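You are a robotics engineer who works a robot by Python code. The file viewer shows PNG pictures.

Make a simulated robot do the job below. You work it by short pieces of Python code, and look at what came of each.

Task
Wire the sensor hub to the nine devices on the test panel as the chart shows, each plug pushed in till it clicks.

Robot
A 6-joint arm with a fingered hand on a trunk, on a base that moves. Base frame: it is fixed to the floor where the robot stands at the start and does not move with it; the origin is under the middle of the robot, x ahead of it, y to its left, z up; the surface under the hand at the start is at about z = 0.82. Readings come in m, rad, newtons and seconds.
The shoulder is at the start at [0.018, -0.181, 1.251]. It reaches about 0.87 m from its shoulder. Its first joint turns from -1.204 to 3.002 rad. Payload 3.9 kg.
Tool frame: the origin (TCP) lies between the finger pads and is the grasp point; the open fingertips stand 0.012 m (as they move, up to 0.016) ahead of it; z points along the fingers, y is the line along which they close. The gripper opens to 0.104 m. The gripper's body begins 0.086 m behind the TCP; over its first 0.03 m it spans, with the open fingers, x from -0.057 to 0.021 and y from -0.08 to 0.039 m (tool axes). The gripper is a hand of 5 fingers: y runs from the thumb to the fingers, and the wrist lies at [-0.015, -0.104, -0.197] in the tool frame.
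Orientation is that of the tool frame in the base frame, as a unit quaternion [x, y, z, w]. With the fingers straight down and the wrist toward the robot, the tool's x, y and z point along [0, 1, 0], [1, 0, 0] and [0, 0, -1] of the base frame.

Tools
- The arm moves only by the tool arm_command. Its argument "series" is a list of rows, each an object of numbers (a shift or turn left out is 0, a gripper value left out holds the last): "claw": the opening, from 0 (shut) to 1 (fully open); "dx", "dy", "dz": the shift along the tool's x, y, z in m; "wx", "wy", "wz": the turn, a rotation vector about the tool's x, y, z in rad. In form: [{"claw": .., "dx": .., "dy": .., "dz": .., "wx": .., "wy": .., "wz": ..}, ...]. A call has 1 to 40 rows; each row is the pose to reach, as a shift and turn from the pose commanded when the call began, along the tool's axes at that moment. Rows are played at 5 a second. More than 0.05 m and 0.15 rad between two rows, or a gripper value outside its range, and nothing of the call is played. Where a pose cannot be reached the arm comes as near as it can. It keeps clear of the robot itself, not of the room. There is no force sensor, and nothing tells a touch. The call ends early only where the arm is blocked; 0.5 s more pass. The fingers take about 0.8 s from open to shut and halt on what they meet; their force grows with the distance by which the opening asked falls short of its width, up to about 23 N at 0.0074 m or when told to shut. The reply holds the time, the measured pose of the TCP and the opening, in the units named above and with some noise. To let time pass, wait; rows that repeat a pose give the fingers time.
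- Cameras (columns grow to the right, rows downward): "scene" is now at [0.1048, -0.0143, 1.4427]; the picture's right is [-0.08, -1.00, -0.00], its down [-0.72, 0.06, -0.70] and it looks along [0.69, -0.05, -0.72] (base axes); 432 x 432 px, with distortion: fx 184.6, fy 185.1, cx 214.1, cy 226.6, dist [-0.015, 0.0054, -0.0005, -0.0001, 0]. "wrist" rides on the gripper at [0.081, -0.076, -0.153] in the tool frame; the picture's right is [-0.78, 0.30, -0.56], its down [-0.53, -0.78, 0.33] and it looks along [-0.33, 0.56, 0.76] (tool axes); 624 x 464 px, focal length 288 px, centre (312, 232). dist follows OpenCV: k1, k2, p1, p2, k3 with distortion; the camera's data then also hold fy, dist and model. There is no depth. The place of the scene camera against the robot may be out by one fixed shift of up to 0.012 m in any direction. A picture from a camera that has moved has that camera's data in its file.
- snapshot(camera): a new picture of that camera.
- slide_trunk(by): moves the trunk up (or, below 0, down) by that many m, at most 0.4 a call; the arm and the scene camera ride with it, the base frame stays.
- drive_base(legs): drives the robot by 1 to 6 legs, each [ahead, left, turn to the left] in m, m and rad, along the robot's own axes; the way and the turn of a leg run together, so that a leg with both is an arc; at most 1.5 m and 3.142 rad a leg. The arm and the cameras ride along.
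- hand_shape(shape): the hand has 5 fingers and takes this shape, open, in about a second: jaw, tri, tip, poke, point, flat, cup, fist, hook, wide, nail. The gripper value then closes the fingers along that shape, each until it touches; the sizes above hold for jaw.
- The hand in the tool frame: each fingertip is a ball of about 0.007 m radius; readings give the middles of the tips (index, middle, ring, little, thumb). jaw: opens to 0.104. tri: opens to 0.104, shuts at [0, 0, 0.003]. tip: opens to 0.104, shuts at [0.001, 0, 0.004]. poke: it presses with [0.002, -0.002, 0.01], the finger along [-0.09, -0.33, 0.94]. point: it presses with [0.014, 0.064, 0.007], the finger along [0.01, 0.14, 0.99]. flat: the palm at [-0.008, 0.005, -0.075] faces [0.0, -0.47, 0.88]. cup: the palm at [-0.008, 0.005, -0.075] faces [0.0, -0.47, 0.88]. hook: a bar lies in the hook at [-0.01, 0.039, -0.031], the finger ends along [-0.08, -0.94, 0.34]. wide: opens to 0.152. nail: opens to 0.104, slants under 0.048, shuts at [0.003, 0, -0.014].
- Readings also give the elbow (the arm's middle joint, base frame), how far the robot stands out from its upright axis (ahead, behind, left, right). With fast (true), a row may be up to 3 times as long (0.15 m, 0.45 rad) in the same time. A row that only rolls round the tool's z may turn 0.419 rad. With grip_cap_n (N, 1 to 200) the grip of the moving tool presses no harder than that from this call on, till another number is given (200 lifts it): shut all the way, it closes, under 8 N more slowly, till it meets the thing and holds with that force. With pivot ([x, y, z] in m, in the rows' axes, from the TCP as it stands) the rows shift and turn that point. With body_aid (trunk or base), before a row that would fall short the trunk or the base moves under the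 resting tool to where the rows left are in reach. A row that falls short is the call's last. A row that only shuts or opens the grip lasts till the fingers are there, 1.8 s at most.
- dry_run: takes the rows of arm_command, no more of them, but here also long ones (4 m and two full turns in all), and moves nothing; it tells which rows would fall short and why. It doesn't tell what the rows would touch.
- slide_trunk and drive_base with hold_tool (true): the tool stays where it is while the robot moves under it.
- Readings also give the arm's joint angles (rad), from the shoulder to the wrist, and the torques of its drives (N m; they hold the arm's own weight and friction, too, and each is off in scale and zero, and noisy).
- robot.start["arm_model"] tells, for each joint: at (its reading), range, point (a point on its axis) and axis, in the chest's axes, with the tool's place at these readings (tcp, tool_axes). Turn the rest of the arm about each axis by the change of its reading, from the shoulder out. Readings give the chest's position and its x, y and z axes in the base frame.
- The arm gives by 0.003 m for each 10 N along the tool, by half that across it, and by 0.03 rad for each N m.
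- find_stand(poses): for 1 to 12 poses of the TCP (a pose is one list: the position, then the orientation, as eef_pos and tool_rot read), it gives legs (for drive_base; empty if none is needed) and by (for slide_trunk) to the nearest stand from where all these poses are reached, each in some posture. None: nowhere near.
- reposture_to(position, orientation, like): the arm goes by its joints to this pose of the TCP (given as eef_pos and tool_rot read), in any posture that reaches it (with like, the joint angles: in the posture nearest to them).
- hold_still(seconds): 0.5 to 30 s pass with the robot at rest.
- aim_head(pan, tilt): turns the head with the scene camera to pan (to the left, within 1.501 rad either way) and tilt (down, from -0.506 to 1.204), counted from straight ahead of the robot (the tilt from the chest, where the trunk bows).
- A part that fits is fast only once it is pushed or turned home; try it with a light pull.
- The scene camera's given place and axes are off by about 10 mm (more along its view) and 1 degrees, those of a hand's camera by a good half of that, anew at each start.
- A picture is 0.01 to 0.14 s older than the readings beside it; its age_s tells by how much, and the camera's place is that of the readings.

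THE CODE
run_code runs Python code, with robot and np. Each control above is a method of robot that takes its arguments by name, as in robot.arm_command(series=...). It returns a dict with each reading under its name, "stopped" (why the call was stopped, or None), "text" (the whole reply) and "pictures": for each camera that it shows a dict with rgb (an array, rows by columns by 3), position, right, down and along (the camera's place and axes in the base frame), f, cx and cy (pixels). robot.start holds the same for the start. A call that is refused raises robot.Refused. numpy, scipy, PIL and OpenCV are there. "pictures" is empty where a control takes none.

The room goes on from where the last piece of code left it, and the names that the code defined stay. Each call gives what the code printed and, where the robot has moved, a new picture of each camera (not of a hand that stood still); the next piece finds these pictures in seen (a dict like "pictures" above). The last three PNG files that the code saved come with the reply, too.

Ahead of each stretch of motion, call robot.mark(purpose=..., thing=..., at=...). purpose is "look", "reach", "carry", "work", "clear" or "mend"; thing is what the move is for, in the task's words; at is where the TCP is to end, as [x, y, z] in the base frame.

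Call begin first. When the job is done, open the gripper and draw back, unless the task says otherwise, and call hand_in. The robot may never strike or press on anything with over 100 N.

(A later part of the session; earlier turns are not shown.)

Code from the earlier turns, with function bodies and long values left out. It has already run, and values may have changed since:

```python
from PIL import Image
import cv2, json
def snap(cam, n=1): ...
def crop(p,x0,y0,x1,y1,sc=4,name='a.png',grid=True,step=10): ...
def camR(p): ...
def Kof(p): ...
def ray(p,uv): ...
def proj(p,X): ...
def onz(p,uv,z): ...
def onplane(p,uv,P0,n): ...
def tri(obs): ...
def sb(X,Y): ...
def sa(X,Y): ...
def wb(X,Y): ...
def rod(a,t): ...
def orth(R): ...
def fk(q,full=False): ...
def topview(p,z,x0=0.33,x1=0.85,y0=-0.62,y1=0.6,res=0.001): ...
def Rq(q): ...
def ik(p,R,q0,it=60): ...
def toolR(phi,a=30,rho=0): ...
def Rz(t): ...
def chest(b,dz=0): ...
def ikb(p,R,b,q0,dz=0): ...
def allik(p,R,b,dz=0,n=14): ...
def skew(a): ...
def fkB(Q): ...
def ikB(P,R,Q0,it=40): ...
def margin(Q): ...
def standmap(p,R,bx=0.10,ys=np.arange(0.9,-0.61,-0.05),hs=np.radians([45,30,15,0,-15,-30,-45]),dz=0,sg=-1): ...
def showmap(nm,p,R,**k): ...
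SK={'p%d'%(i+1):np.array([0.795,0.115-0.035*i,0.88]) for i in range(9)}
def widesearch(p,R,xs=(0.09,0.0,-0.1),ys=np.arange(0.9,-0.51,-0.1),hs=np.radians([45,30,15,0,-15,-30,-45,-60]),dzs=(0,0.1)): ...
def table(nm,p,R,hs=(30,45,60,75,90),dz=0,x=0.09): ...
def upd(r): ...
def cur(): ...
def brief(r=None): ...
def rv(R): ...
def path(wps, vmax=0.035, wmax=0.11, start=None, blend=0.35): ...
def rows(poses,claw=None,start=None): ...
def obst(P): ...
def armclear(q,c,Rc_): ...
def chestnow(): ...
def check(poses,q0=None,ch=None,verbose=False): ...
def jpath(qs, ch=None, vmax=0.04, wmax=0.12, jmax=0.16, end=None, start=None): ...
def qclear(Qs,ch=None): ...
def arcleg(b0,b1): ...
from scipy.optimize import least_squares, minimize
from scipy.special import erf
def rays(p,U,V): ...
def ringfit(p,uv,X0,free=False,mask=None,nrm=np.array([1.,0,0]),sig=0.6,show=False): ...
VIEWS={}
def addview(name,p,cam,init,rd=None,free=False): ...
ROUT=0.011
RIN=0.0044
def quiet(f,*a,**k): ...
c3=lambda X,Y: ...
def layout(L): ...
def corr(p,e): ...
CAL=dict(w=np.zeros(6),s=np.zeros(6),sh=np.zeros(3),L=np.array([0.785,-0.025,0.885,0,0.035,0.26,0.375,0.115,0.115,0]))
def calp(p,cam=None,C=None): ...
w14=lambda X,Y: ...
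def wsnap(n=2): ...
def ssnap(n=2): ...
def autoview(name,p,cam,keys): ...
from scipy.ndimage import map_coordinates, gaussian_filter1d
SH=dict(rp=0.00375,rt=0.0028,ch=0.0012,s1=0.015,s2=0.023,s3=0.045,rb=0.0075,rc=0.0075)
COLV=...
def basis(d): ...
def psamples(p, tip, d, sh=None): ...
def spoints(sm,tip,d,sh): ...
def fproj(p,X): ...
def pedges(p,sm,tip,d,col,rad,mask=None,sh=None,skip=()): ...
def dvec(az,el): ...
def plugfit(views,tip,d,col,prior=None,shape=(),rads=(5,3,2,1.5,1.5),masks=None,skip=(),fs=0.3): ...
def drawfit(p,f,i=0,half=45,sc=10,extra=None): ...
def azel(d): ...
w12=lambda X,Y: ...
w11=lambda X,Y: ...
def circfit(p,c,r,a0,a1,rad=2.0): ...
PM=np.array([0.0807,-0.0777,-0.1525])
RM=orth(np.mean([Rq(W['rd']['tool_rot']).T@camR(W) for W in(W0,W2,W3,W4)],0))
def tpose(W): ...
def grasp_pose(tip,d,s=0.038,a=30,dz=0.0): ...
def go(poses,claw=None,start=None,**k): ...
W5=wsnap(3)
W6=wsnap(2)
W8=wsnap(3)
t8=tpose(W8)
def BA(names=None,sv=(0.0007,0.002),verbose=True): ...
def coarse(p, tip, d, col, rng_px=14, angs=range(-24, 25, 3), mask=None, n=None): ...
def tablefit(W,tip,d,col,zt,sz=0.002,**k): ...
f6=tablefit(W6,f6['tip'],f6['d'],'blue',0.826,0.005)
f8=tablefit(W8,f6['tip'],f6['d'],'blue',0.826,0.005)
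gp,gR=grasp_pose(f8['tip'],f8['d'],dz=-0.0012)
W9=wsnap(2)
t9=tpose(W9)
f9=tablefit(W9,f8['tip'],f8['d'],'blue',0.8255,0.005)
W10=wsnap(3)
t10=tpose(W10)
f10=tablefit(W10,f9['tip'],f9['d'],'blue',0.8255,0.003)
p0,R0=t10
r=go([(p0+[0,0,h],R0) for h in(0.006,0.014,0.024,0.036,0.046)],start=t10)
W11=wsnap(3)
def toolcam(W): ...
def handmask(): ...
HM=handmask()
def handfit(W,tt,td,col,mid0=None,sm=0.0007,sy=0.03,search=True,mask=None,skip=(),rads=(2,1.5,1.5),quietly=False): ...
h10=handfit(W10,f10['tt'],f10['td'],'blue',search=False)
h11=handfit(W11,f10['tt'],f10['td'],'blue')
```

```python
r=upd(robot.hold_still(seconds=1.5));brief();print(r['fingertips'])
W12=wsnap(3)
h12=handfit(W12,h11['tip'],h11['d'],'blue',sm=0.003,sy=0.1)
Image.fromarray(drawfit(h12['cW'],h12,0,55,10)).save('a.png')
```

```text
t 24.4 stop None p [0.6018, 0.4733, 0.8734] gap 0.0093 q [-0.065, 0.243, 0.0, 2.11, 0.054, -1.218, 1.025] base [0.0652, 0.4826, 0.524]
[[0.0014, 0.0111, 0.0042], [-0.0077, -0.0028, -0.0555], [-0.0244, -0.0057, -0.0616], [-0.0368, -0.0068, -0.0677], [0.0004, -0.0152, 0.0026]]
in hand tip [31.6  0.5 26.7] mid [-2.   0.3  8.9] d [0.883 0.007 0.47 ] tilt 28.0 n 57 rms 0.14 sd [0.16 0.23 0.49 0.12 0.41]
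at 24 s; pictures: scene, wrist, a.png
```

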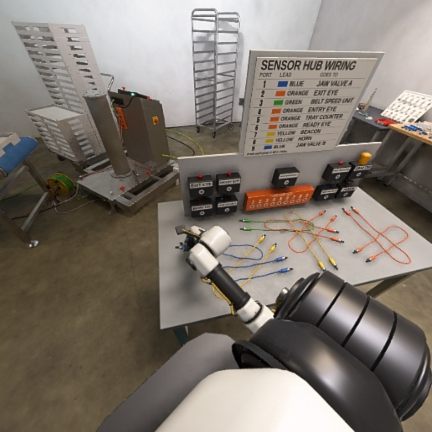

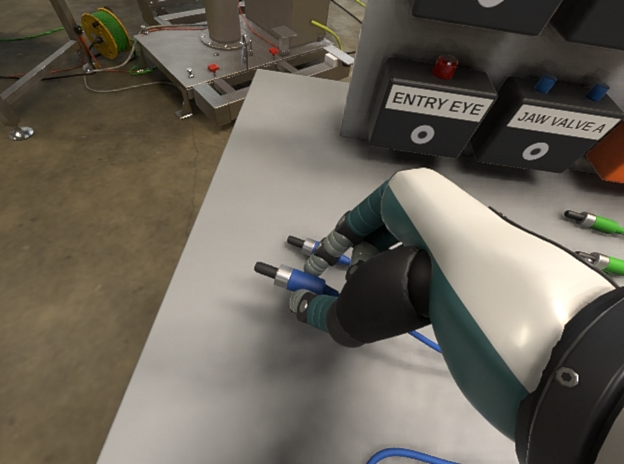

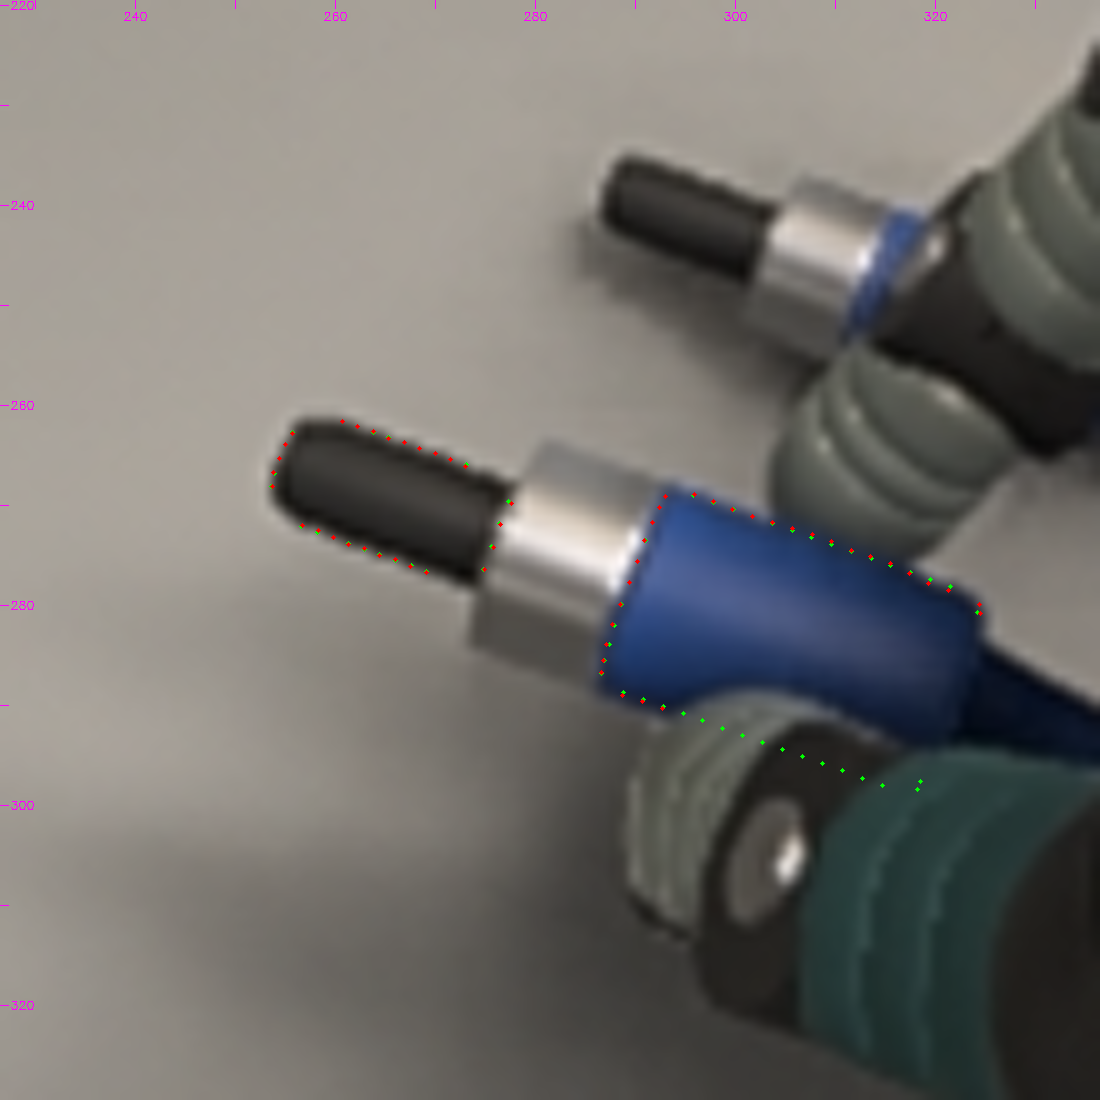

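```python
def nrm(): return dvec(CAL['L'][3],0)
def align(a,b):
    v=np.cross(a,b);s=np.linalg.norm(v);return np.eye(3) if s<1e-9 else rod(v,np.arctan2(s,a@b))
def inspose(S,tt,td,gap,rho=10,Rn=None):
    n=nrm();Rn=toolR(np.degrees(CAL['L'][3]),30,rho) if Rn is None else Rn;R=align(Rn@td,n)@Rn
    return S-gap*n-R@tt,R
t12=tpose(W12)
pre=inspose(SK['jva'],h12['tip'],h12['d'],0.02)
mid=(pre[0]+[-0.06,0.04,0.03],toolR(20,30,6))
PP=path([mid,pre],start=t12,vmax=0.028,wmax=0.11);print(pre[0],check(PP))
r=go(PP,start=t12);print(r['fingertips'])
W13=wsnap(3);t13=tpose(W13);print(t13[0]-pre[0],rv(t13[1].T@pre[1]))
h13=handfit(W13,h12['tip'],h12['d'],'blue',sm=0.003,sy=0.1)
Image.fromarray(drawfit(h13['cW'],h13,0,70,8,extra=[proj(calp(W13),SK['jva'])])).save('a.png')
```

```text
[0.7265 0.2562 0.8753] {'ok': True, 'marg': np.float64(0.35), 'step': np.float64(0.13), 'arm': np.float64(0.091), 'hand': np.float64(0.026), 'q': array([ 0.24,  0.54,  0.  ,  1.59, -0.09, -1.65,  2.19])}
go n=14 err mm [ 0.8 -1.5 -1. ] rot [-0. -3. -5.] t 27.7 stop None p [0.7257, 0.2577, 0.8763] gap 0.0093 q [0.241, 0.532, 0.0, 1.613, -0.106, -1.681, 2.19] base [0.0652, 0.4826, 0.524]
[[0.0014, 0.0111, 0.0042], [-0.0077, -0.0028, -0.0555], [-0.0246, -0.0053, -0.0633], [-0.0368, -0.0068, -0.0677], [0.0022, -0.0138, 0.0033]]
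[-0.0003 -0.0008  0.0008] [-0.0034 -0.0037 -0.0063]
in hand tip [32.5  2.7 24.3] mid [-1.  -0.4  6.8] d [0.884 0.082 0.461] tilt 27.6 n 58 rms 0.26 sd [0.15 0.22 0.47 0.13 0.4 ]
at 28 s; pictures: scene, wrist, a.png
```

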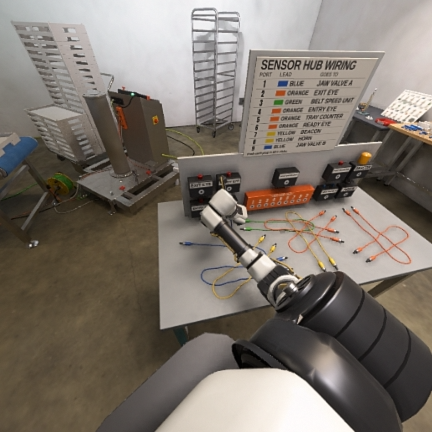

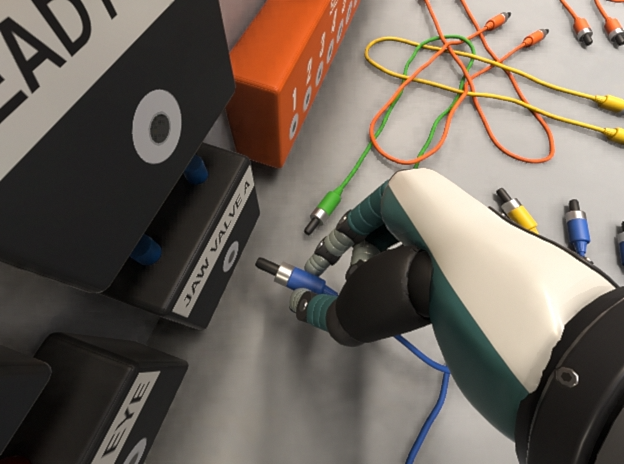

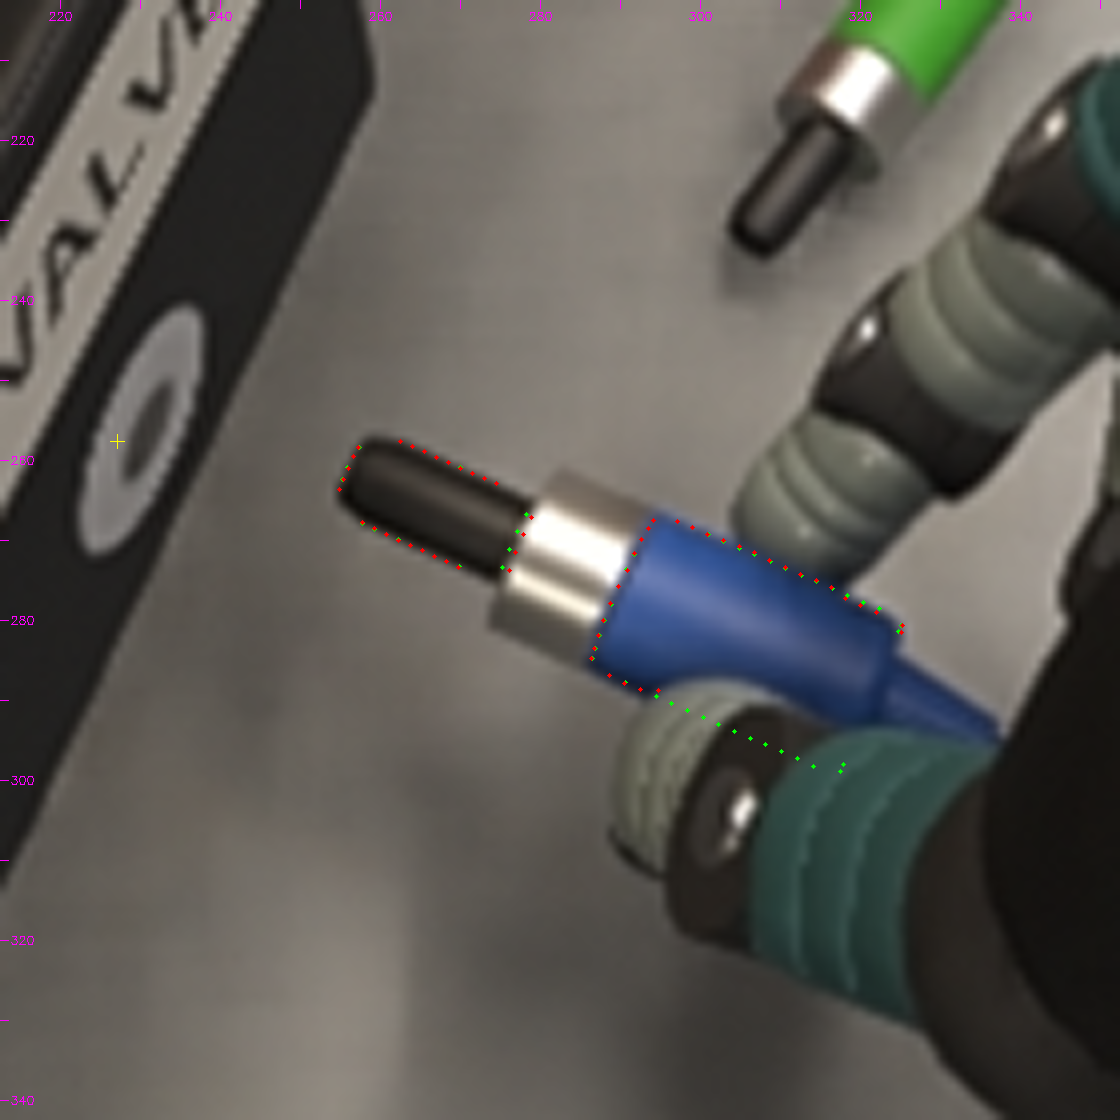

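```python
W13=wsnap(8)
def esf(im,a,b,w=4):
    a=np.array(a,float);b=np.array(b,float);t=(b-a)/np.linalg.norm(b-a);n=np.array([-t[1],t[0]])
    Y,X=np.mgrid[:im.shape[0],:im.shape[1]];L=im.astype(float).mean(2)
    s=(X-a[0])*t[0]+(Y-a[1])*t[1];d=(X-a[0])*n[0]+(Y-a[1])*n[1];m=(s>0)&(s<np.linalg.norm(b-a))&(np.abs(d)<w+2)
    s,d,v=s[m],d[m],L[m]
    f=lambda x:x[0]+x[1]*erf((d-x[2]-x[3]*s)/x[4])-v
    x=least_squares(f,[v.mean(),np.sign(np.mean(v*d))*40,0,0,1]).x;d=d-x[2]-x[3]*s
    bins=np.arange(-w,w+0.01,0.33);return bins,np.array([v[np.abs(d-k)<0.2].mean() for k in bins]),np.std(f(x))
for a,b,W in[((10,180),(118,45),W13),((205,329),(258,214),W13),((100,430),(150,285),W12)]:
    bins,pr,sd=esf(W['rgb'],a,b);print(pr.round(0),sd)
print(np.std([x['rgb'][380:420,220:260].astype(float) for x in W13['all']],0).mean())
crop(W13,100,70,200,180,10,'a.png');crop(W13,215,230,335,310,12,'b.png')
```

```text
[142. 142. 142. 142. 142. 143. 145. 147. 146. 143. 131. 109.  89.  65.  44.  31.  24.  24.  25.  27.  27.  28.  28.  28.  28.] 30.778564626279838
[38. 34. 32. 30. 29. 28. 28. 27. 26. 29. 36. 44. 57. 73. 82. 84. 85. 84. 83. 82. 82. 82. 82. 82. 82.] 20.218652612463657
code31:10: RuntimeWarning: Mean of empty slice.
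  bins=np.arange(-w,w+0.01,0.33);return bins,np.array([v[np.abs(d-k)<0.2].mean() for k in bins]),np.std(f(x))
numpy/_core/_methods.py:144: RuntimeWarning: invalid value encountered in scalar divide
  ret = ret.dtype.type(ret / rcount)
[nan nan nan nan nan nan nan nan nan nan nan nan nan nan nan nan nan nan nan nan nan nan nan nan nan] 2.8468834345800467
6.248191900809438
at 28 s; pictures: a.png, b.png
```

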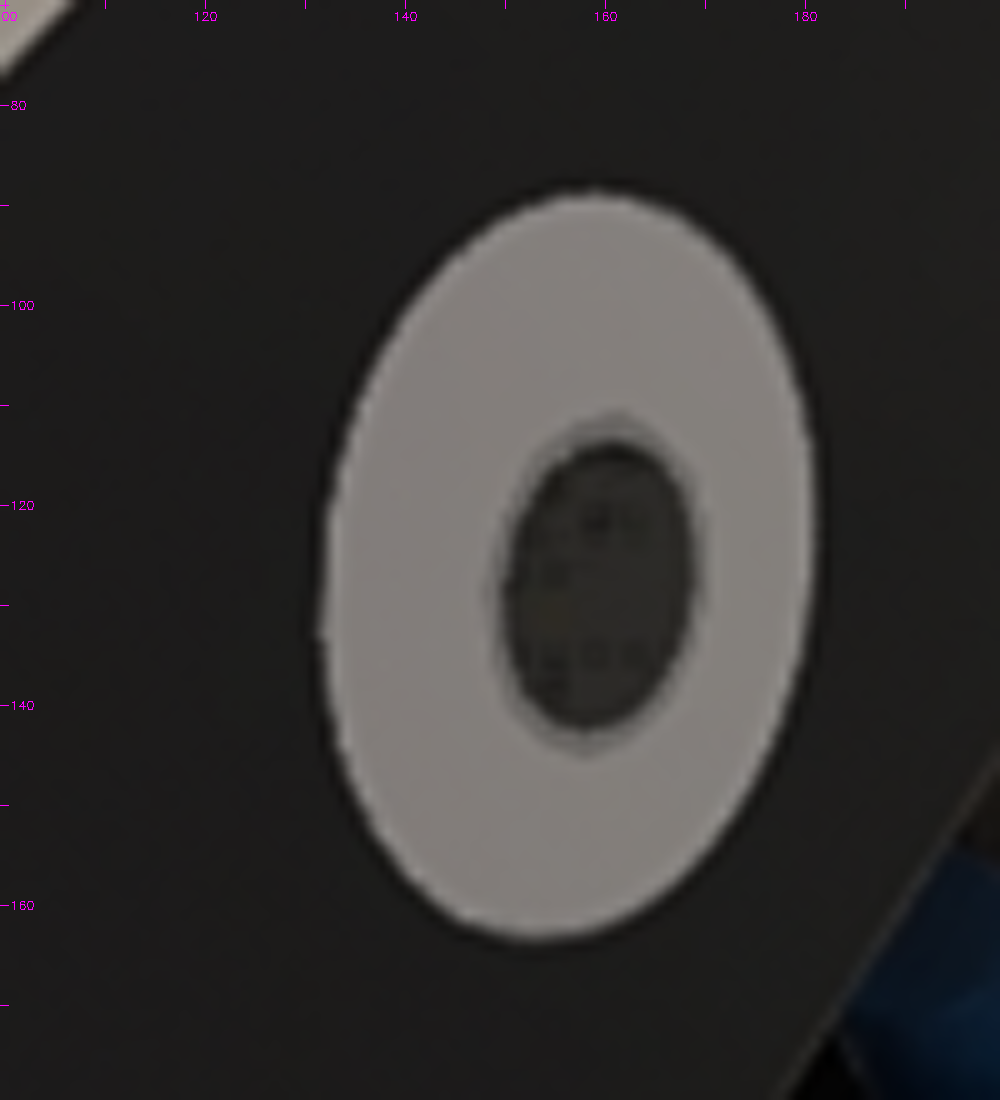

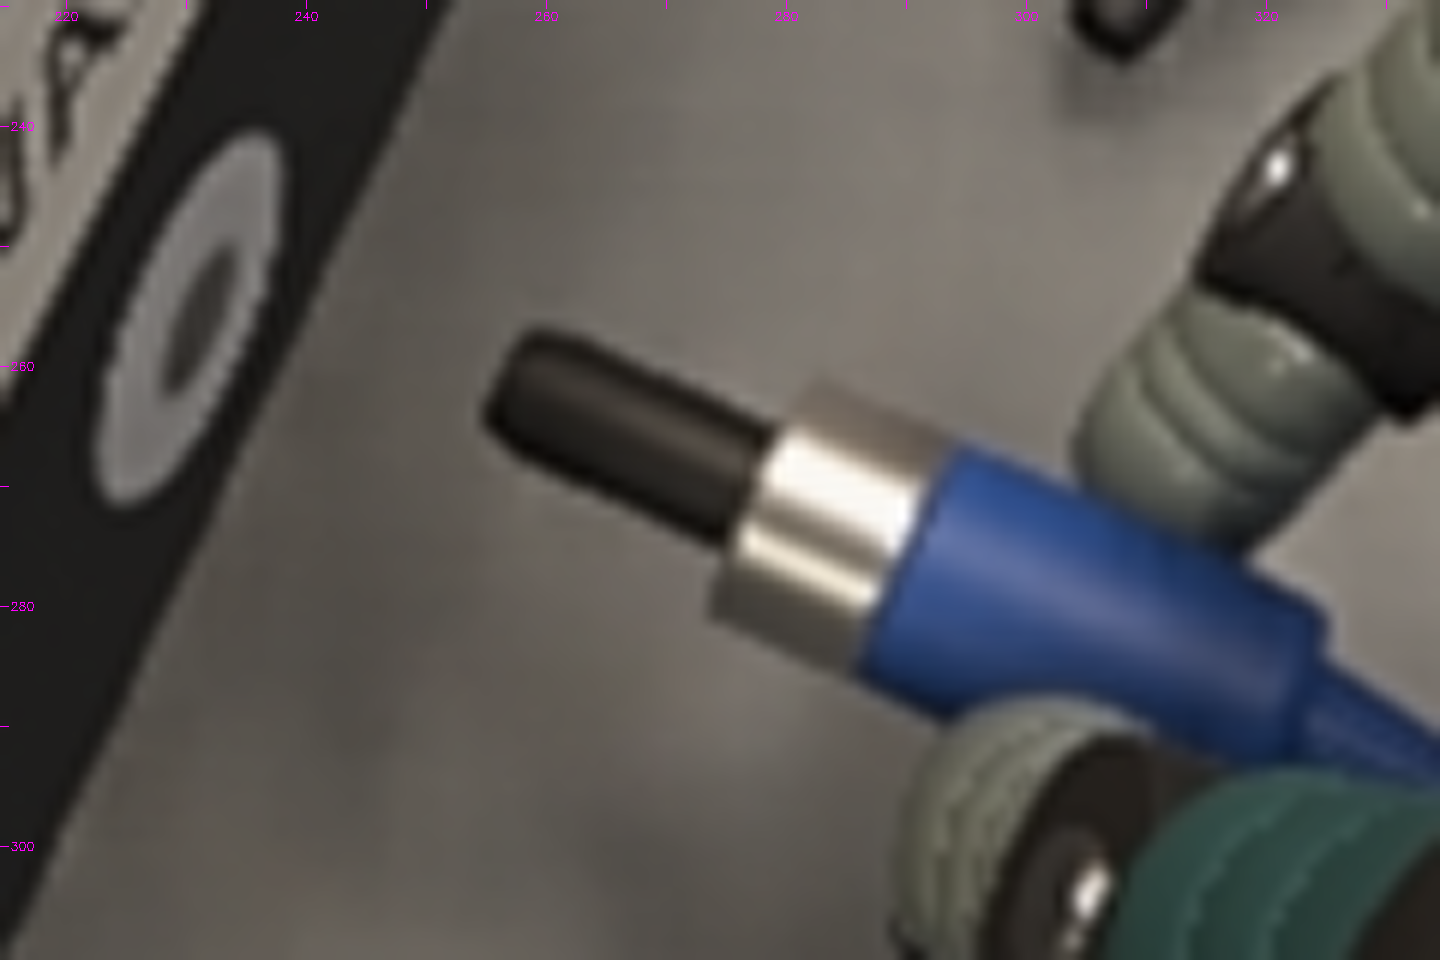

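```python
print([x['rgb'][380:420,220:260].mean().round(1) for x in W13['all']],np.std(W13['all'][0]['rgb'][380:420,220:260].astype(float)-W13['all'][1]['rgb'][380:420,220:260]))
def pedges(p,sm,tip,d,col,rad,mask=None,sh=None,skip=()):
    im=p['rgb'].astype(float);uv=fproj(p,spoints(sm,tip,d,sh or SH));ts=np.arange(-rad-2,rad+2.01,0.25);keep=[];E=[];Wt=[]
    H,W=im.shape[:2];ch=[np.ascontiguousarray(im[...,k]) for k in range(3)];i0=len(ts)//2
    for i,(x,q) in enumerate(zip(sm,uv)):
        if x[0] in skip or not(3<q[0]<W-4 and 3<q[1]<H-4): continue
        n=x[4];tt=np.array([-n[1],n[0]])
        if mask is not None and not all(mask[int(round(q[1]+k*n[1])),int(round(q[0]+k*n[0]))] for k in(-2,0,2)): continue
        o=np.array([-0.5,0,0.5])[:,None];yy=q[1]+ts*n[1]+o*tt[1];xx=q[0]+ts*n[0]+o*tt[0]
        P=np.array([map_coordinates(c,[yy,xx],order=1,mode='nearest').mean(0) for c in ch])
        dv=P[:,i0-7:i0-4].mean(1)-P[:,i0+5:i0+8].mean(1);ref=-np.ones(3) if x[0] in('pin','tip','base') else COLV[col]
        if dv@ref/np.linalg.norm(ref)<8: continue
        pr=(dv/np.linalg.norm(dv))@P
        gr=-gaussian_filter1d(pr,1.5,order=1,mode='nearest')*4;gr2=np.where(np.abs(ts)<=rad,gr*np.exp(-0.5*(ts/(1.5*rad))**2),-1e9);j=gr2.argmax()
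        if gr[j]<9 or abs(ts[j])>=rad: continue
        w=np.clip(gr[max(j-6,0):j+7]-0.4*gr[j],0,None);t0=(w*ts[max(j-6,0):j+7]).sum()/w.sum()
        keep.append(i);E.append(q+t0*n);Wt.append(min(1,gr[j]/28))
    return [sm[i] for i in keep],np.array(E),np.array(Wt)
for W,f in[(W5,f6),(W6,f6),(W8,f8),(W9,f9),(W10,f10)]:
    c=calp(W);t,dd,_=coarse(c,f['tip'],f['d'],'blue',6,range(-3,4,3))
    ff=plugfit([c],t,dd,'blue',prior=lambda t,d:[(t[2]-0.03*d[2]-0.8248)/0.00002,(d[2]+0.024)/0.0002],shape=('rp','s1','s2','s3','rb'),rads=(2,1.5,1.5),masks=[HM if W is W10 else None])
    print({k:round(v*1e3,2) for k,v in ff['sh'].items()},ff['rms'].round(2),ff['n'])
# ring with the dark disc a little in front
def ringfit(p,uv,X0,free=False,mask=None,nrm=np.array([1.,0,0]),sig=0.45,off=None):
    C=onplane(p,uv,[X0,0,0] if np.isscalar(X0) else X0,nrm);e1=np.cross([0,0,1.],nrm);e2=np.array([0,0,1.])
    ang=np.linspace(0,2*np.pi,24);bb=proj(p,C+0.016*(np.outer(np.cos(ang),e1)+np.outer(np.sin(ang),e2)))
    H,W=p['rgb'].shape[:2];x0,y0=np.maximum(np.floor(bb.min(0))-2,0).astype(int);x1,y1=np.minimum(np.ceil(bb.max(0))+3,[W,H]).astype(int)
    if x1-x0<4 or y1-y0<4: return None
    ss=4 if (x1-x0)*(y1-y0)<3000 else 2;U,V=np.meshgrid((np.arange(x0*ss,x1*ss)+0.5)/ss-0.5,(np.arange(y0*ss,y1*ss)+0.5)/ss-0.5)
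    v=rays(p,U,V);X=p['position']+v*(((C-p['position'])@nrm)/(v@nrm))[...,None]-C;a=X@e1;b=X@e2;va=-(v@e1)/(v@nrm);vb=-(v@e2)/(v@nrm)
    im=p['rgb'][y0:y1,x0:x1].astype(float);dn=lambda z:cv2.resize(z,(x1-x0,y1-y0),interpolation=cv2.INTER_AREA)
    c0=np.zeros(2)
    for rep in range(2):
        rr=np.hypot(dn(a)-c0[0],dn(b)-c0[1]);m=cv2.dilate((rr<ROUT+0.0012).astype(np.uint8),np.ones((3,3),np.uint8))>0
        if mask is not None: m&=mask[y0:y1,x0:x1]
        if m.sum()<12: return None
        def model(x):
            ri,ro,of=(x[2]*1e-3,x[3]*1e-3,x[4]*1e-3) if free else (RIN,ROUT,ROFF);A=[]
            for r_,o in((ri,of),(ro,0)):
                rho=np.hypot(a+o*va-x[0]*1e-3,b+o*vb-x[1]*1e-3);g=np.hypot(*np.gradient(rho))+1e-9
                A.append(dn(cv2.GaussianBlur(np.clip(0.5+(r_-rho)/g,0,1),(0,0),sig*ss)))
            A=np.stack([A[0],A[1]-A[0],1-A[1]],-1);co=np.linalg.lstsq(A[m],im[m],rcond=None)[0];return A@co,co
        f=lambda x:(model(x)[0][m]-im[m]).ravel()
        s=least_squares(f,list(c0*1e3)+([RIN*1e3,ROUT*1e3,ROFF*1e3] if free else []),loss='soft_l1',f_scale=8,x_scale=1.0);c0=s.x[:2]*1e-3
    Cc=C+c0[0]*e1+c0[1]*e2;mo,co=model(s.x)
    return dict(uv=proj(p,Cc),x=s.x,rms=np.sqrt(np.mean(s.fun**2)),con=co[1].mean()-co[0].mean(),n=m.sum())
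ROFF=0.0003
c=calp(W13)
for k,uv in{'ready':(157,127),'jva':(230.3,256.2),'p1':(293.5,126)}.items():
    f=ringfit(c,uv,SK[k],free=True,nrm=nrm());print(k,f['uv'],proj(c,SK[k]),f['x'],f['rms'])
```

```text
[np.float64(114.8), np.float64(121.6), np.float64(129.8), np.float64(118.7), np.float64(109.1), np.float64(127.5), np.float64(120.1), np.float64(117.3)] 1.1438676320808374
{'rp': np.float64(3.8), 'rt': 2.8, 'ch': 1.2, 's1': np.float64(16.23), 's2': np.float64(25.1), 's3': np.float64(46.84), 'rb': np.float64(7.38), 'rc': 7.5} 0.24 65
{'rp': np.float64(3.78), 'rt': 2.8, 'ch': 1.2, 's1': np.float64(16.17), 's2': np.float64(24.98), 's3': np.float64(47.54), 'rb': np.float64(7.2), 'rc': 7.5} 0.09 66
{'rp': np.float64(3.8), 'rt': 2.8, 'ch': 1.2, 's1': np.float64(16.25), 's2': np.float64(25.0), 's3': np.float64(47.67), 'rb': np.float64(7.25), 'rc': 7.5} 0.1 68
{'rp': np.float64(3.8), 'rt': 2.8, 'ch': 1.2, 's1': np.float64(16.29), 's2': np.float64(25.11), 's3': np.float64(47.85), 'rb': np.float64(7.18), 'rc': 7.5} 0.1 67
{'rp': np.float64(3.82), 'rt': 2.8, 'ch': 1.2, 's1': np.float64(16.4), 's2': np.float64(25.31), 's3': np.float64(48.27), 'rb': np.float64(7.29), 'rc': 7.5} 0.11 57
ready [159.0574 127.9342] [149.3721 129.4822] [-0.5143 -0.8965  4.6478 11.4308  0.2679] 4.838334552219046
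jva [230.6365 255.9657] [227.1322 257.5145] [-0.3525 -0.456   4.7415 11.5838  0.412 ] 5.407496845436318
p1 [293.4261 126.0598] [291.0471 126.6602] [ 0.1957  0.1158  4.6074 11.4137  0.3723] 5.6759969132600006
at 28 s; pictures: none, as the robot has not moved
```

```python
RIN,ROUT,ROFF=0.0045,0.011,0.0003
SH.update(rp=0.0038,s1=0.01622,s2=0.02505,s3=0.0476,rb=0.00722)
def findring(c,k,rng=8):
    # coarse template search, then fit
    n=nrm();e1=np.cross([0,0,1.],n);e2=np.array([0,0,1.]);ang=np.linspace(0,2*np.pi,28,endpoint=False);U=np.outer(np.cos(ang),e1)+np.outer(np.sin(ang),e2)
    L=cv2.GaussianBlur(c['rgb'].astype(float).min(2),(0,0),0.5);Xc=(SK[k]-c['position'])@camR(c)
    if Xc[2]<0.04: return None
    q=fproj(c,SK[k][None])[0];H,W=L.shape
    if not(4<q[0]<W-5 and 4<q[1]<H-5): return None
    R_=int(max(3,rng*1e-3*c['f']/Xc[2]));dx,dy=np.meshgrid(np.arange(-R_,R_+.1,0.5 if R_<14 else 1),np.arange(-R_,R_+.1,0.5 if R_<14 else 1));dx=dx.ravel();dy=dy.ravel()
    def ring(r_):
        P=fproj(c,SK[k]+r_*U);return np.mean([map_coordinates(L,[y+dy,x+dx],order=1,mode='nearest') for x,y in P],0)
    sc=ring(0.008)-0.6*ring(0.0145)-0.4*ring(0.0015);j=sc.argmax()
    return q+[dx[j],dy[j]],sc[j]
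def pnp(c,ob,sp=0.002,sr=0.003):
    ks=list(ob);P=np.array([SK[k] for k in ks]);U=np.array([ob[k] for k in ks])
    f=lambda e:np.r_[(fproj(corr(c,e),P)-U).ravel()/0.12,e[:3]/sp,e[3:]/sr]
    s=least_squares(f,np.zeros(6),x_scale=1e-3,loss='soft_l1',f_scale=2);return corr(c,s.x),s
def locate(W,keys,name=None,mask=None,minsc=25,rng=5,verbose=True):
    c0=calp(W);ob={};txt=''
    for k in keys:
        g=findring(c0,k,rng)
        if g is not None and g[1]>minsc: ob[k]=g[0]
    c,s=pnp(c0,ob);ob2={}
    for k in ob:
        f=ringfit(c,ob[k],SK[k],nrm=nrm(),mask=mask)
        if f is not None and f['rms']<0.16*f['con']: ob2[k]=f['uv']
    c,s=pnp(c0,ob2);res=(s.fun[:2*len(ob2)]*0.12).reshape(-1,2)
    if verbose: print('rings',{k:round(float(np.linalg.norm(x)),2) for k,x in zip(ob2,res)},'e',(s.x*1e3).round(1))
    if name: VIEWS[name]=dict(p=W,cam='w',ob=ob2,rd=W.get('rd'))
    c['cov']=np.linalg.inv(s.jac.T@s.jac);c['c0']=c0;c['ob']=ob2
    return c
def truetool(c):
    tc=toolcam(c);R=camR(c)@camR(tc).T;return c['position']-R@tc['position'],R
def offs(c,h,k):
    p,R=truetool(c);tip=p+R@h['tip'];d=R@h['d'];n=nrm();e=tip-SK[k];e1=np.cross([0,0,1.],n)
    print('tip vs %s: gap %.1f left %.1f up %.1f | axis yaw %.1f pitch %.1f'%(k,-e@n*1e3,e@e1*1e3,e[2]*1e3,np.degrees(d@e1),np.degrees(d[2])));return p,R
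c13=locate(W13,['ready','jva','p1','p2','entry'],'W13')
for W,h in[(W10,h10),(W11,h11),(W12,h12),(W13,h13)]:
    hh=handfit(W,h['tip'],h['d'],'blue',sm=0.02,sy=0.5,search=False)
    hh2=handfit(W,h['tip'],h['d'],'blue',mid0=np.array([0,0.0003,0]),sm=0.0003,sy=0.5,search=False)
offs(c13,hh,'jva');offs(c13,hh2,'jva');BA(verbose=True);
```

```text
rings {'ready': 0.01, 'jva': 0.02, 'p1': 0.02, 'p2': 0.02} e [-2.4  0.8 -1.5 -0.8  2.  -0.3]
in hand tip [31.1  0.5 25.4] mid [-1.2 -0.8  5.4] d [0.85  0.034 0.526] tilt 31.8 n 57 rms 0.11 sd [0.16 0.22 0.47 0.1  0.29]
in hand tip [30.9  0.9 26.4] mid [-1.7 -0.   6.8] d [0.856 0.026 0.516] tilt 31.1 n 57 rms 0.11 sd [0.14 0.17 0.36 0.09 0.26]
in hand tip [30.7 -1.4 26.9] mid [-2.5 -0.1  8.4] d [ 0.874 -0.035  0.485] tilt 29.0 n 56 rms 0.14 sd [0.15 0.18 0.38 0.09 0.34]
in hand tip [30.6 -1.3 27.2] mid [-2.7  0.2  8.9] d [ 0.877 -0.038  0.479] tilt 28.7 n 56 rms 0.14 sd [0.15 0.16 0.32 0.08 0.3 ]
in hand tip [31.6  0.5 26.5] mid [-1.8 -0.3  8.3] d [0.877 0.021 0.48 ] tilt 28.7 n 56 rms 0.15 sd [0.14 0.19 0.4  0.1  0.33]
in hand tip [31.4  0.7 27.1] mid [-2.1  0.1  9.2] d [0.882 0.016 0.471] tilt 28.1 n 56 rms 0.14 sd [0.14 0.16 0.33 0.09 0.29]
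in hand tip [32.3  3.2 25.2] mid [-1.5 -0.   8.3] d [0.891 0.085 0.446] tilt 26.6 n 58 rms 0.19 sd [0.14 0.18 0.37 0.12 0.35]
in hand tip [32.3  3.3 25.4] mid [-1.7  0.2  8.6] d [0.893 0.082 0.441] tilt 26.3 n 58 rms 0.20 sd [0.14 0.16 0.31 0.1  0.3 ]
tip vs jva: gap 18.8 left -1.9 up 2.9 | axis yaw -5.0 pitch 0.6
tip vs jva: gap 18.7 left -1.9 up 2.6 | axis yaw -4.8 pitch 1.0
w [-1.4  4.8  0.5  5.5  4.1 -3.1] [0.6 0.6 0.9 1.2 1.  1.3] L [ 0.7893 -0.0117  0.8663  0.0148] [0.7 0.6 1.  1.4]
s [  2.3523   5.904  -13.6456 -11.5872 -10.557  -16.9031] sh [-0.5303  3.0486  0.7463]
W0 9 rms 0.02 [ 0.2 -0.1 -0.4  1.2  0.6 -0.5]
W2 10 rms 0.04 [-0.4  0.1 -0.  -0.1 -1.3 -0.4]
S0 18 rms 0.04 [ 0.2  0.2 -0.5 -0.4  0.5 -0.1]
S1 12 rms 0.04 [-0.  -0.1  0.4  0.  -1.   0.2]
S2 12 rms 0.04 [-0.  -0.   0.1  0.1  0.1 -0.1]
W3 1 rms 0.02 [-0.6 -0.2  0.   0.6 -1.9  0.3]
W4 6 rms 0.04 [ 0.9  0.1  1.3 -1.4 -0.1 -0.5]
S4 16 rms 0.04 [-0.1 -0.  -0.   0.1  0.2 -0.2]
W5 2 rms 0.01 [ 0.   0.1  0.2 -0.4 -0.6  0.4]
W6 2 rms 0.01 [ 0.7 -0.  -0.3  0.4  1.8  0.6]
W8 2 rms 0.02 [-0.2 -0.1 -0.3  0.4  0.1  0.3]
W13 4 rms 0.02 [-0.4  0.1 -0.5 -0.3  1.6 -0.3]
at 28 s; pictures: none, as the robot has not moved
```

```python
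c13=locate(W13,['ready','jva','p1','p2','entry']);h13=handfit(W13,hh['tip'],hh['d'],'blue',sm=0.002,sy=0.5,search=False)
tp=offs(c13,h13,'jva')
tg=inspose(SK['jva'],h13['tip'],h13['d'],0.007,Rn=tp[1])
PP=path([tg],start=tp,vmax=0.006,wmax=0.04);PP.append(tg)
r=go(PP,start=tp);print(r['fingertips'])
W14=wsnap(4);c14=locate(W14,['ready','jva','p1','p2','entry'],'W14');h14=handfit(W14,h13['tip'],h13['d'],'blue',sm=0.002,sy=0.5)
tp=offs(c14,h14,'jva')
Image.fromarray(drawfit(h14['cW'],h14,0,55,10,extra=[proj(c14,SK['jva'])])).save('a.png')
```

```text
rings {'ready': 0.01, 'jva': 0.02, 'p1': 0.03, 'p2': 0.02} e [-0.4  0.  -0.6 -0.5  1.7 -0.4]
in hand tip [31.3  3.4 29.6] mid [-3.7  3.2 14.7] d [0.92  0.006 0.392] tilt 23.1 n 54 rms 0.38 sd [0.18 0.3  0.64 0.16 0.56]
tip vs jva: gap 17.6 left -2.7 up -1.5 | axis yaw -1.1 pitch 5.0
go n=5 err mm [ 0.4 -0.8 -0.9] rot [ 1. -1.  2.] t 30.0 stop None p [0.7375, 0.2588, 0.8825] gap 0.0107 q [0.335, 0.532, 0.0, 1.531, -0.073, -1.731, 2.091] base [0.0652, 0.4827, 0.524]
[[0.0014, 0.0111, 0.0042], [-0.0078, -0.0025, -0.0536], [-0.0246, -0.0053, -0.0633], [-0.0368, -0.0068, -0.0677], [0.0022, -0.0138, 0.0033]]
rings {'jva': 0.01, 'p1': 0.1, 'p2': 0.09} e [ 0.1 -0.6 -0.9  1.7  0.7  0.5]
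in hand tip [32.2  2.  25.4] mid [-2.  -1.1  9.2] d [0.901 0.081 0.426] tilt 25.3 n 58 rms 0.19 sd [0.15 0.19 0.38 0.12 0.35]
tip vs jva: gap 8.6 left -0.6 up 3.7 | axis yaw -3.7 pitch -3.1
at 30 s; pictures: scene, wrist, a.png
```

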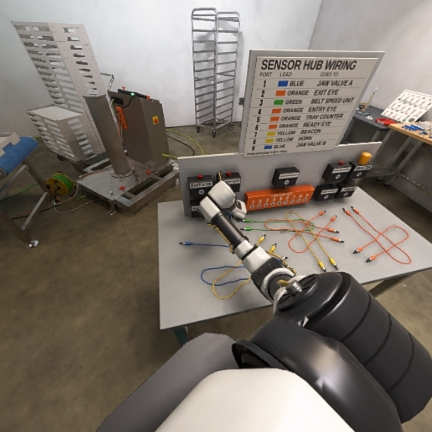

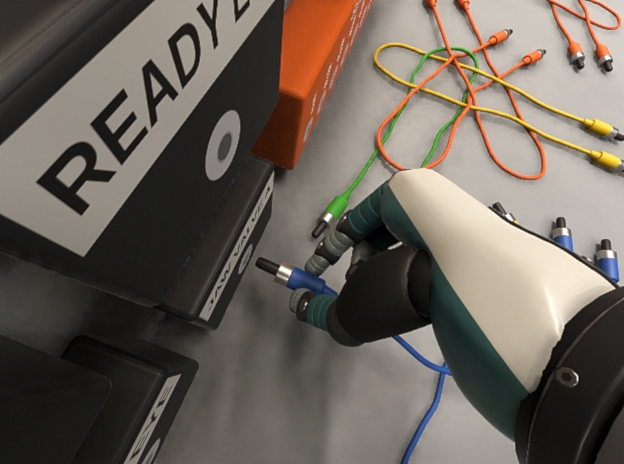

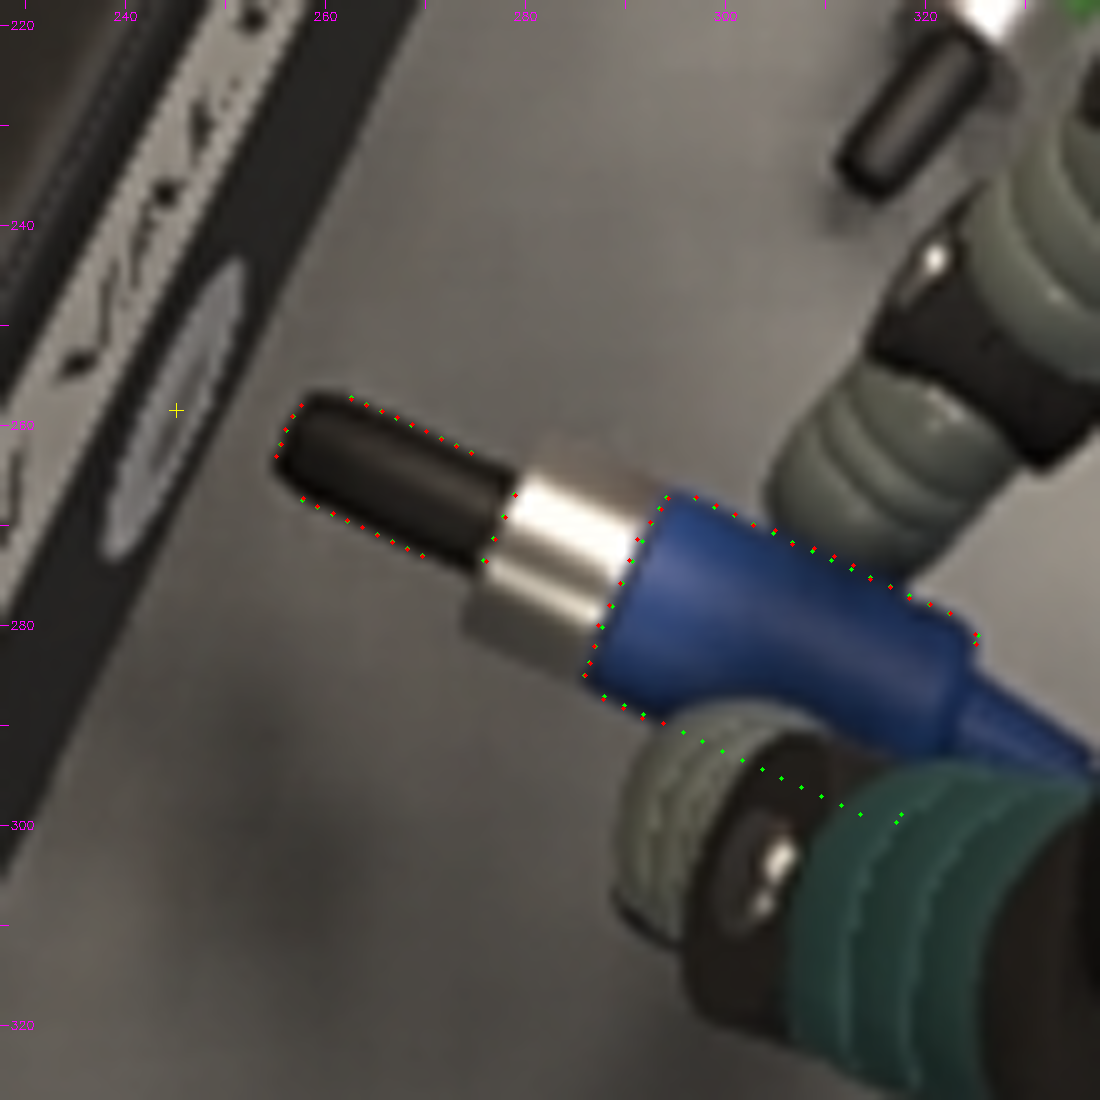

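```python
c0=calp(W14);g=findring(c0,'ready',5);print(g,fproj(c0,SK['ready'][None]));print(ringfit(c0,g[0],SK['ready'],nrm=nrm()))
def handfit(W,tt,td,col,ymid=None,sm=0.003,mask=None,skip=(),quietly=False,rng=7,angs=range(-12,13,3)):
    c=toolcam(W);tt=np.array(tt);td=np.array(td);y0=(tt-0.038*td)[1] if ymid is None else ymid;best=None
    t,dd,sc=coarse(c,tt,td,col,rng_px=rng,angs=angs,n=np.array([-td[2],0,td[0]])/np.hypot(td[0],td[2]))
    pri=lambda w:(lambda t,d:[((t-0.038*d)[1]-y0)/(sm*w),(np.arctan2(d[2],d[0])-np.arctan2(td[2],td[0]))/(0.15*w)])
    f=plugfit([c],t,dd,col,prior=pri(0.1),rads=(2,1.5),masks=[HM if mask is None else mask],skip=skip)
    f=plugfit([c],f['tip'],f['d'],col,prior=pri(1),rads=(1.5,1.5,1.5),masks=[HM if mask is None else mask],skip=skip);f['cW']=c
    f['mid']=f['tip']-0.038*f['d']
    if not quietly: print('in hand tip',(f['tip']*1e3).round(1),'mid',(f['mid']*1e3).round(1),'yaw %.1f tilt %.1f'%(np.degrees(np.arcsin(f['d'][1])),np.degrees(np.arctan2(f['d'][2],f['d'][0]))),'n',f['n'],'rms %.2f'%f['rms'],'sd',f['sd'][2].round(2))
    return f
for W in(W10,W11,W12,W13,W14): h=handfit(W,h14['tip'],h14['d'],'blue')
h14=h
for x,e in zip(h['D'][0][0],h['rr']): print(x[0][0],'%.1f'%e,end=' ')
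```

```text
(array([226.0416, 139.2737]), np.float64(87.43246033155094)) [[223.0416 142.2737]]
{'uv': array([223.5   , 146.1238]), 'x': array([ 1.9838, -1.0343]), 'rms': np.float64(8.226513363351794), 'con': np.float64(73.39838840514815), 'n': np.int64(2186)}
in hand tip [30.9 -1.  25.6] mid [-1.4 -2.3  5.6] yaw 2.0 tilt 31.8 n 57 rms 0.11 sd 0.47
in hand tip [30.5 -2.9 27. ] mid [-2.7 -1.6  8.6] yaw -2.0 tilt 29.0 n 56 rms 0.14 sd 0.38
in hand tip [31.4 -1.  26.7] mid [-2.  -1.8  8.4] yaw 1.2 tilt 28.7 n 56 rms 0.14 sd 0.4
in hand tip [32.2  1.7 25.3] mid [-1.7 -1.5  8.4] yaw 4.9 tilt 26.6 n 58 rms 0.20 sd 0.37
in hand tip [32.2  1.9 25.2] mid [-1.9 -1.3  8.8] yaw 4.8 tilt 25.7 n 58 rms 0.18 sd 0.38
p 0.2 p 0.1 p -0.0 p -0.1 p -0.1 p -0.0 p 0.0 p 0.1 p 0.1 p 0.2 p 0.1 p 0.1 p 0.1 p 0.0 p -0.0 p -0.0 p -0.1 p -0.1 b -0.1 b -0.2 b -0.1 b 0.1 b -0.2 b 0.1 b -0.2 b -0.2 b -0.2 b 0.1 b -0.0 b 0.2 b -0.1 b -0.1 b -0.2 b -0.3 b -0.3 b 0.1 f 0.1 f 0.1 f -0.0 f -0.4 f -0.2 f -0.1 f -0.3 f -0.5 f -0.1 f 0.1 f 0.2 t 0.0 t 0.1 t -0.1 t -0.1 t -0.0 b -0.3 b -0.3 b -0.3 b -0.2 r -0.1 r 0.4
at 30 s; pictures: none, as the robot has not moved
```

```python
def locate(W,keys,name=None,mask=None,minsc=25,rng=4,verbose=True):
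    c0=calp(W);ob={}
    for k in keys:
        g=findring(c0,k,rng)
        if g is not None and g[1]>minsc: ob[k]=g[0]
    c=c0
    for rep in range(2):
        ob2={}
        for k in ob:
            f=ringfit(c,ob[k],SK[k],nrm=nrm(),mask=mask)
            if f is not None and (rep==0 or f['rms']<0.14*f['con']): ob2[k]=f['uv']
        ob=ob2
        if not ob: print('NO RINGS');c=dict(c0);c['ob']={};return c
        c,s=pnp(c0,ob)
    res=(s.fun[:2*len(ob)]*0.12).reshape(-1,2)
    if verbose: print('rings',{k:round(float(np.linalg.norm(x)),2) for k,x in zip(ob,res)},'e',(s.x*1e3).round(1))
    if name: VIEWS[name]=dict(p=W,cam='w',ob=ob,rd=W.get('rd'))
    c['cov']=np.linalg.inv(s.jac.T@s.jac);c['c0']=c0;c['ob']=ob
    return c
c14=locate(W14,['ready','jva','p1','p2'],'W14');tp=offs(c14,h14,'jva')
def inspose(S,tt,td,gap,rho=10,Rn=None,pitch=0.0):
    n=nrm();ax=dvec(CAL['L'][3],np.radians(pitch));Rn=toolR(np.degrees(CAL['L'][3]),30,rho) if Rn is None else Rn;R=align(Rn@td,ax)@Rn
    return S-gap*n-R@tt,R
assert h14['rms']<0.25
tg=inspose(SK['jva'],h14['tip'],h14['d'],0.004,Rn=tp[1],pitch=-1.5)
PP=path([tg],start=tp,vmax=0.004,wmax=0.03);PP.append(tg)
r=go(PP,start=tp);print(r['fingertips'],r['joint torques'])
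W15=wsnap(4);c15=locate(W15,['ready','jva','p1','p2'],'W15');h15=handfit(W15,h14['tip'],h14['d'],'blue')
tp=offs(c15,h15,'jva')
Image.fromarray(drawfit(h15['cW'],h15,0,55,10,extra=[proj(c15,SK['jva'])])).save('a.png')
```

```text
rings {'ready': 0.0, 'p1': 0.06, 'p2': 0.06} e [ 0.3 -0.7 -1.5  0.8 -0.   0.1]
tip vs jva: gap 8.7 left -0.2 up 4.5 | axis yaw -3.8 pitch -3.4
go n=5 err mm [ 0.6 -1.3 -0.8] rot [ 2. -1.  0.] t 31.1 stop None p [0.741, 0.2559, 0.8765] gap 0.0127 q [0.293, 0.555, 0.0, 1.546, -0.049, -1.648, 2.072] base [0.0652, 0.4827, 0.524]
[[0.0014, 0.0111, 0.0042], [-0.0078, -0.0025, -0.0536], [-0.0255, -0.0054, -0.0619], [-0.0368, -0.0068, -0.0677], [0.0009, -0.0141, 0.0029]] [11.32, 10.37, -0.25, 5.55, -1.19, 0.15, 0.01]
rings {'ready': 0.01, 'jva': 0.01, 'p1': 0.02, 'p2': 0.02} e [-1.2  1.   0.4 -1.2  1.   0.3]
in hand tip [31.3 -0.1 25.8] mid [-2.4 -1.4  8.3] yaw 2.0 tilt 27.4 n 53 rms 0.19 sd 0.52
tip vs jva: gap 4.4 left 2.3 up -0.7 | axis yaw 3.0 pitch -2.7
at 31 s; pictures: scene, wrist, a.png
```

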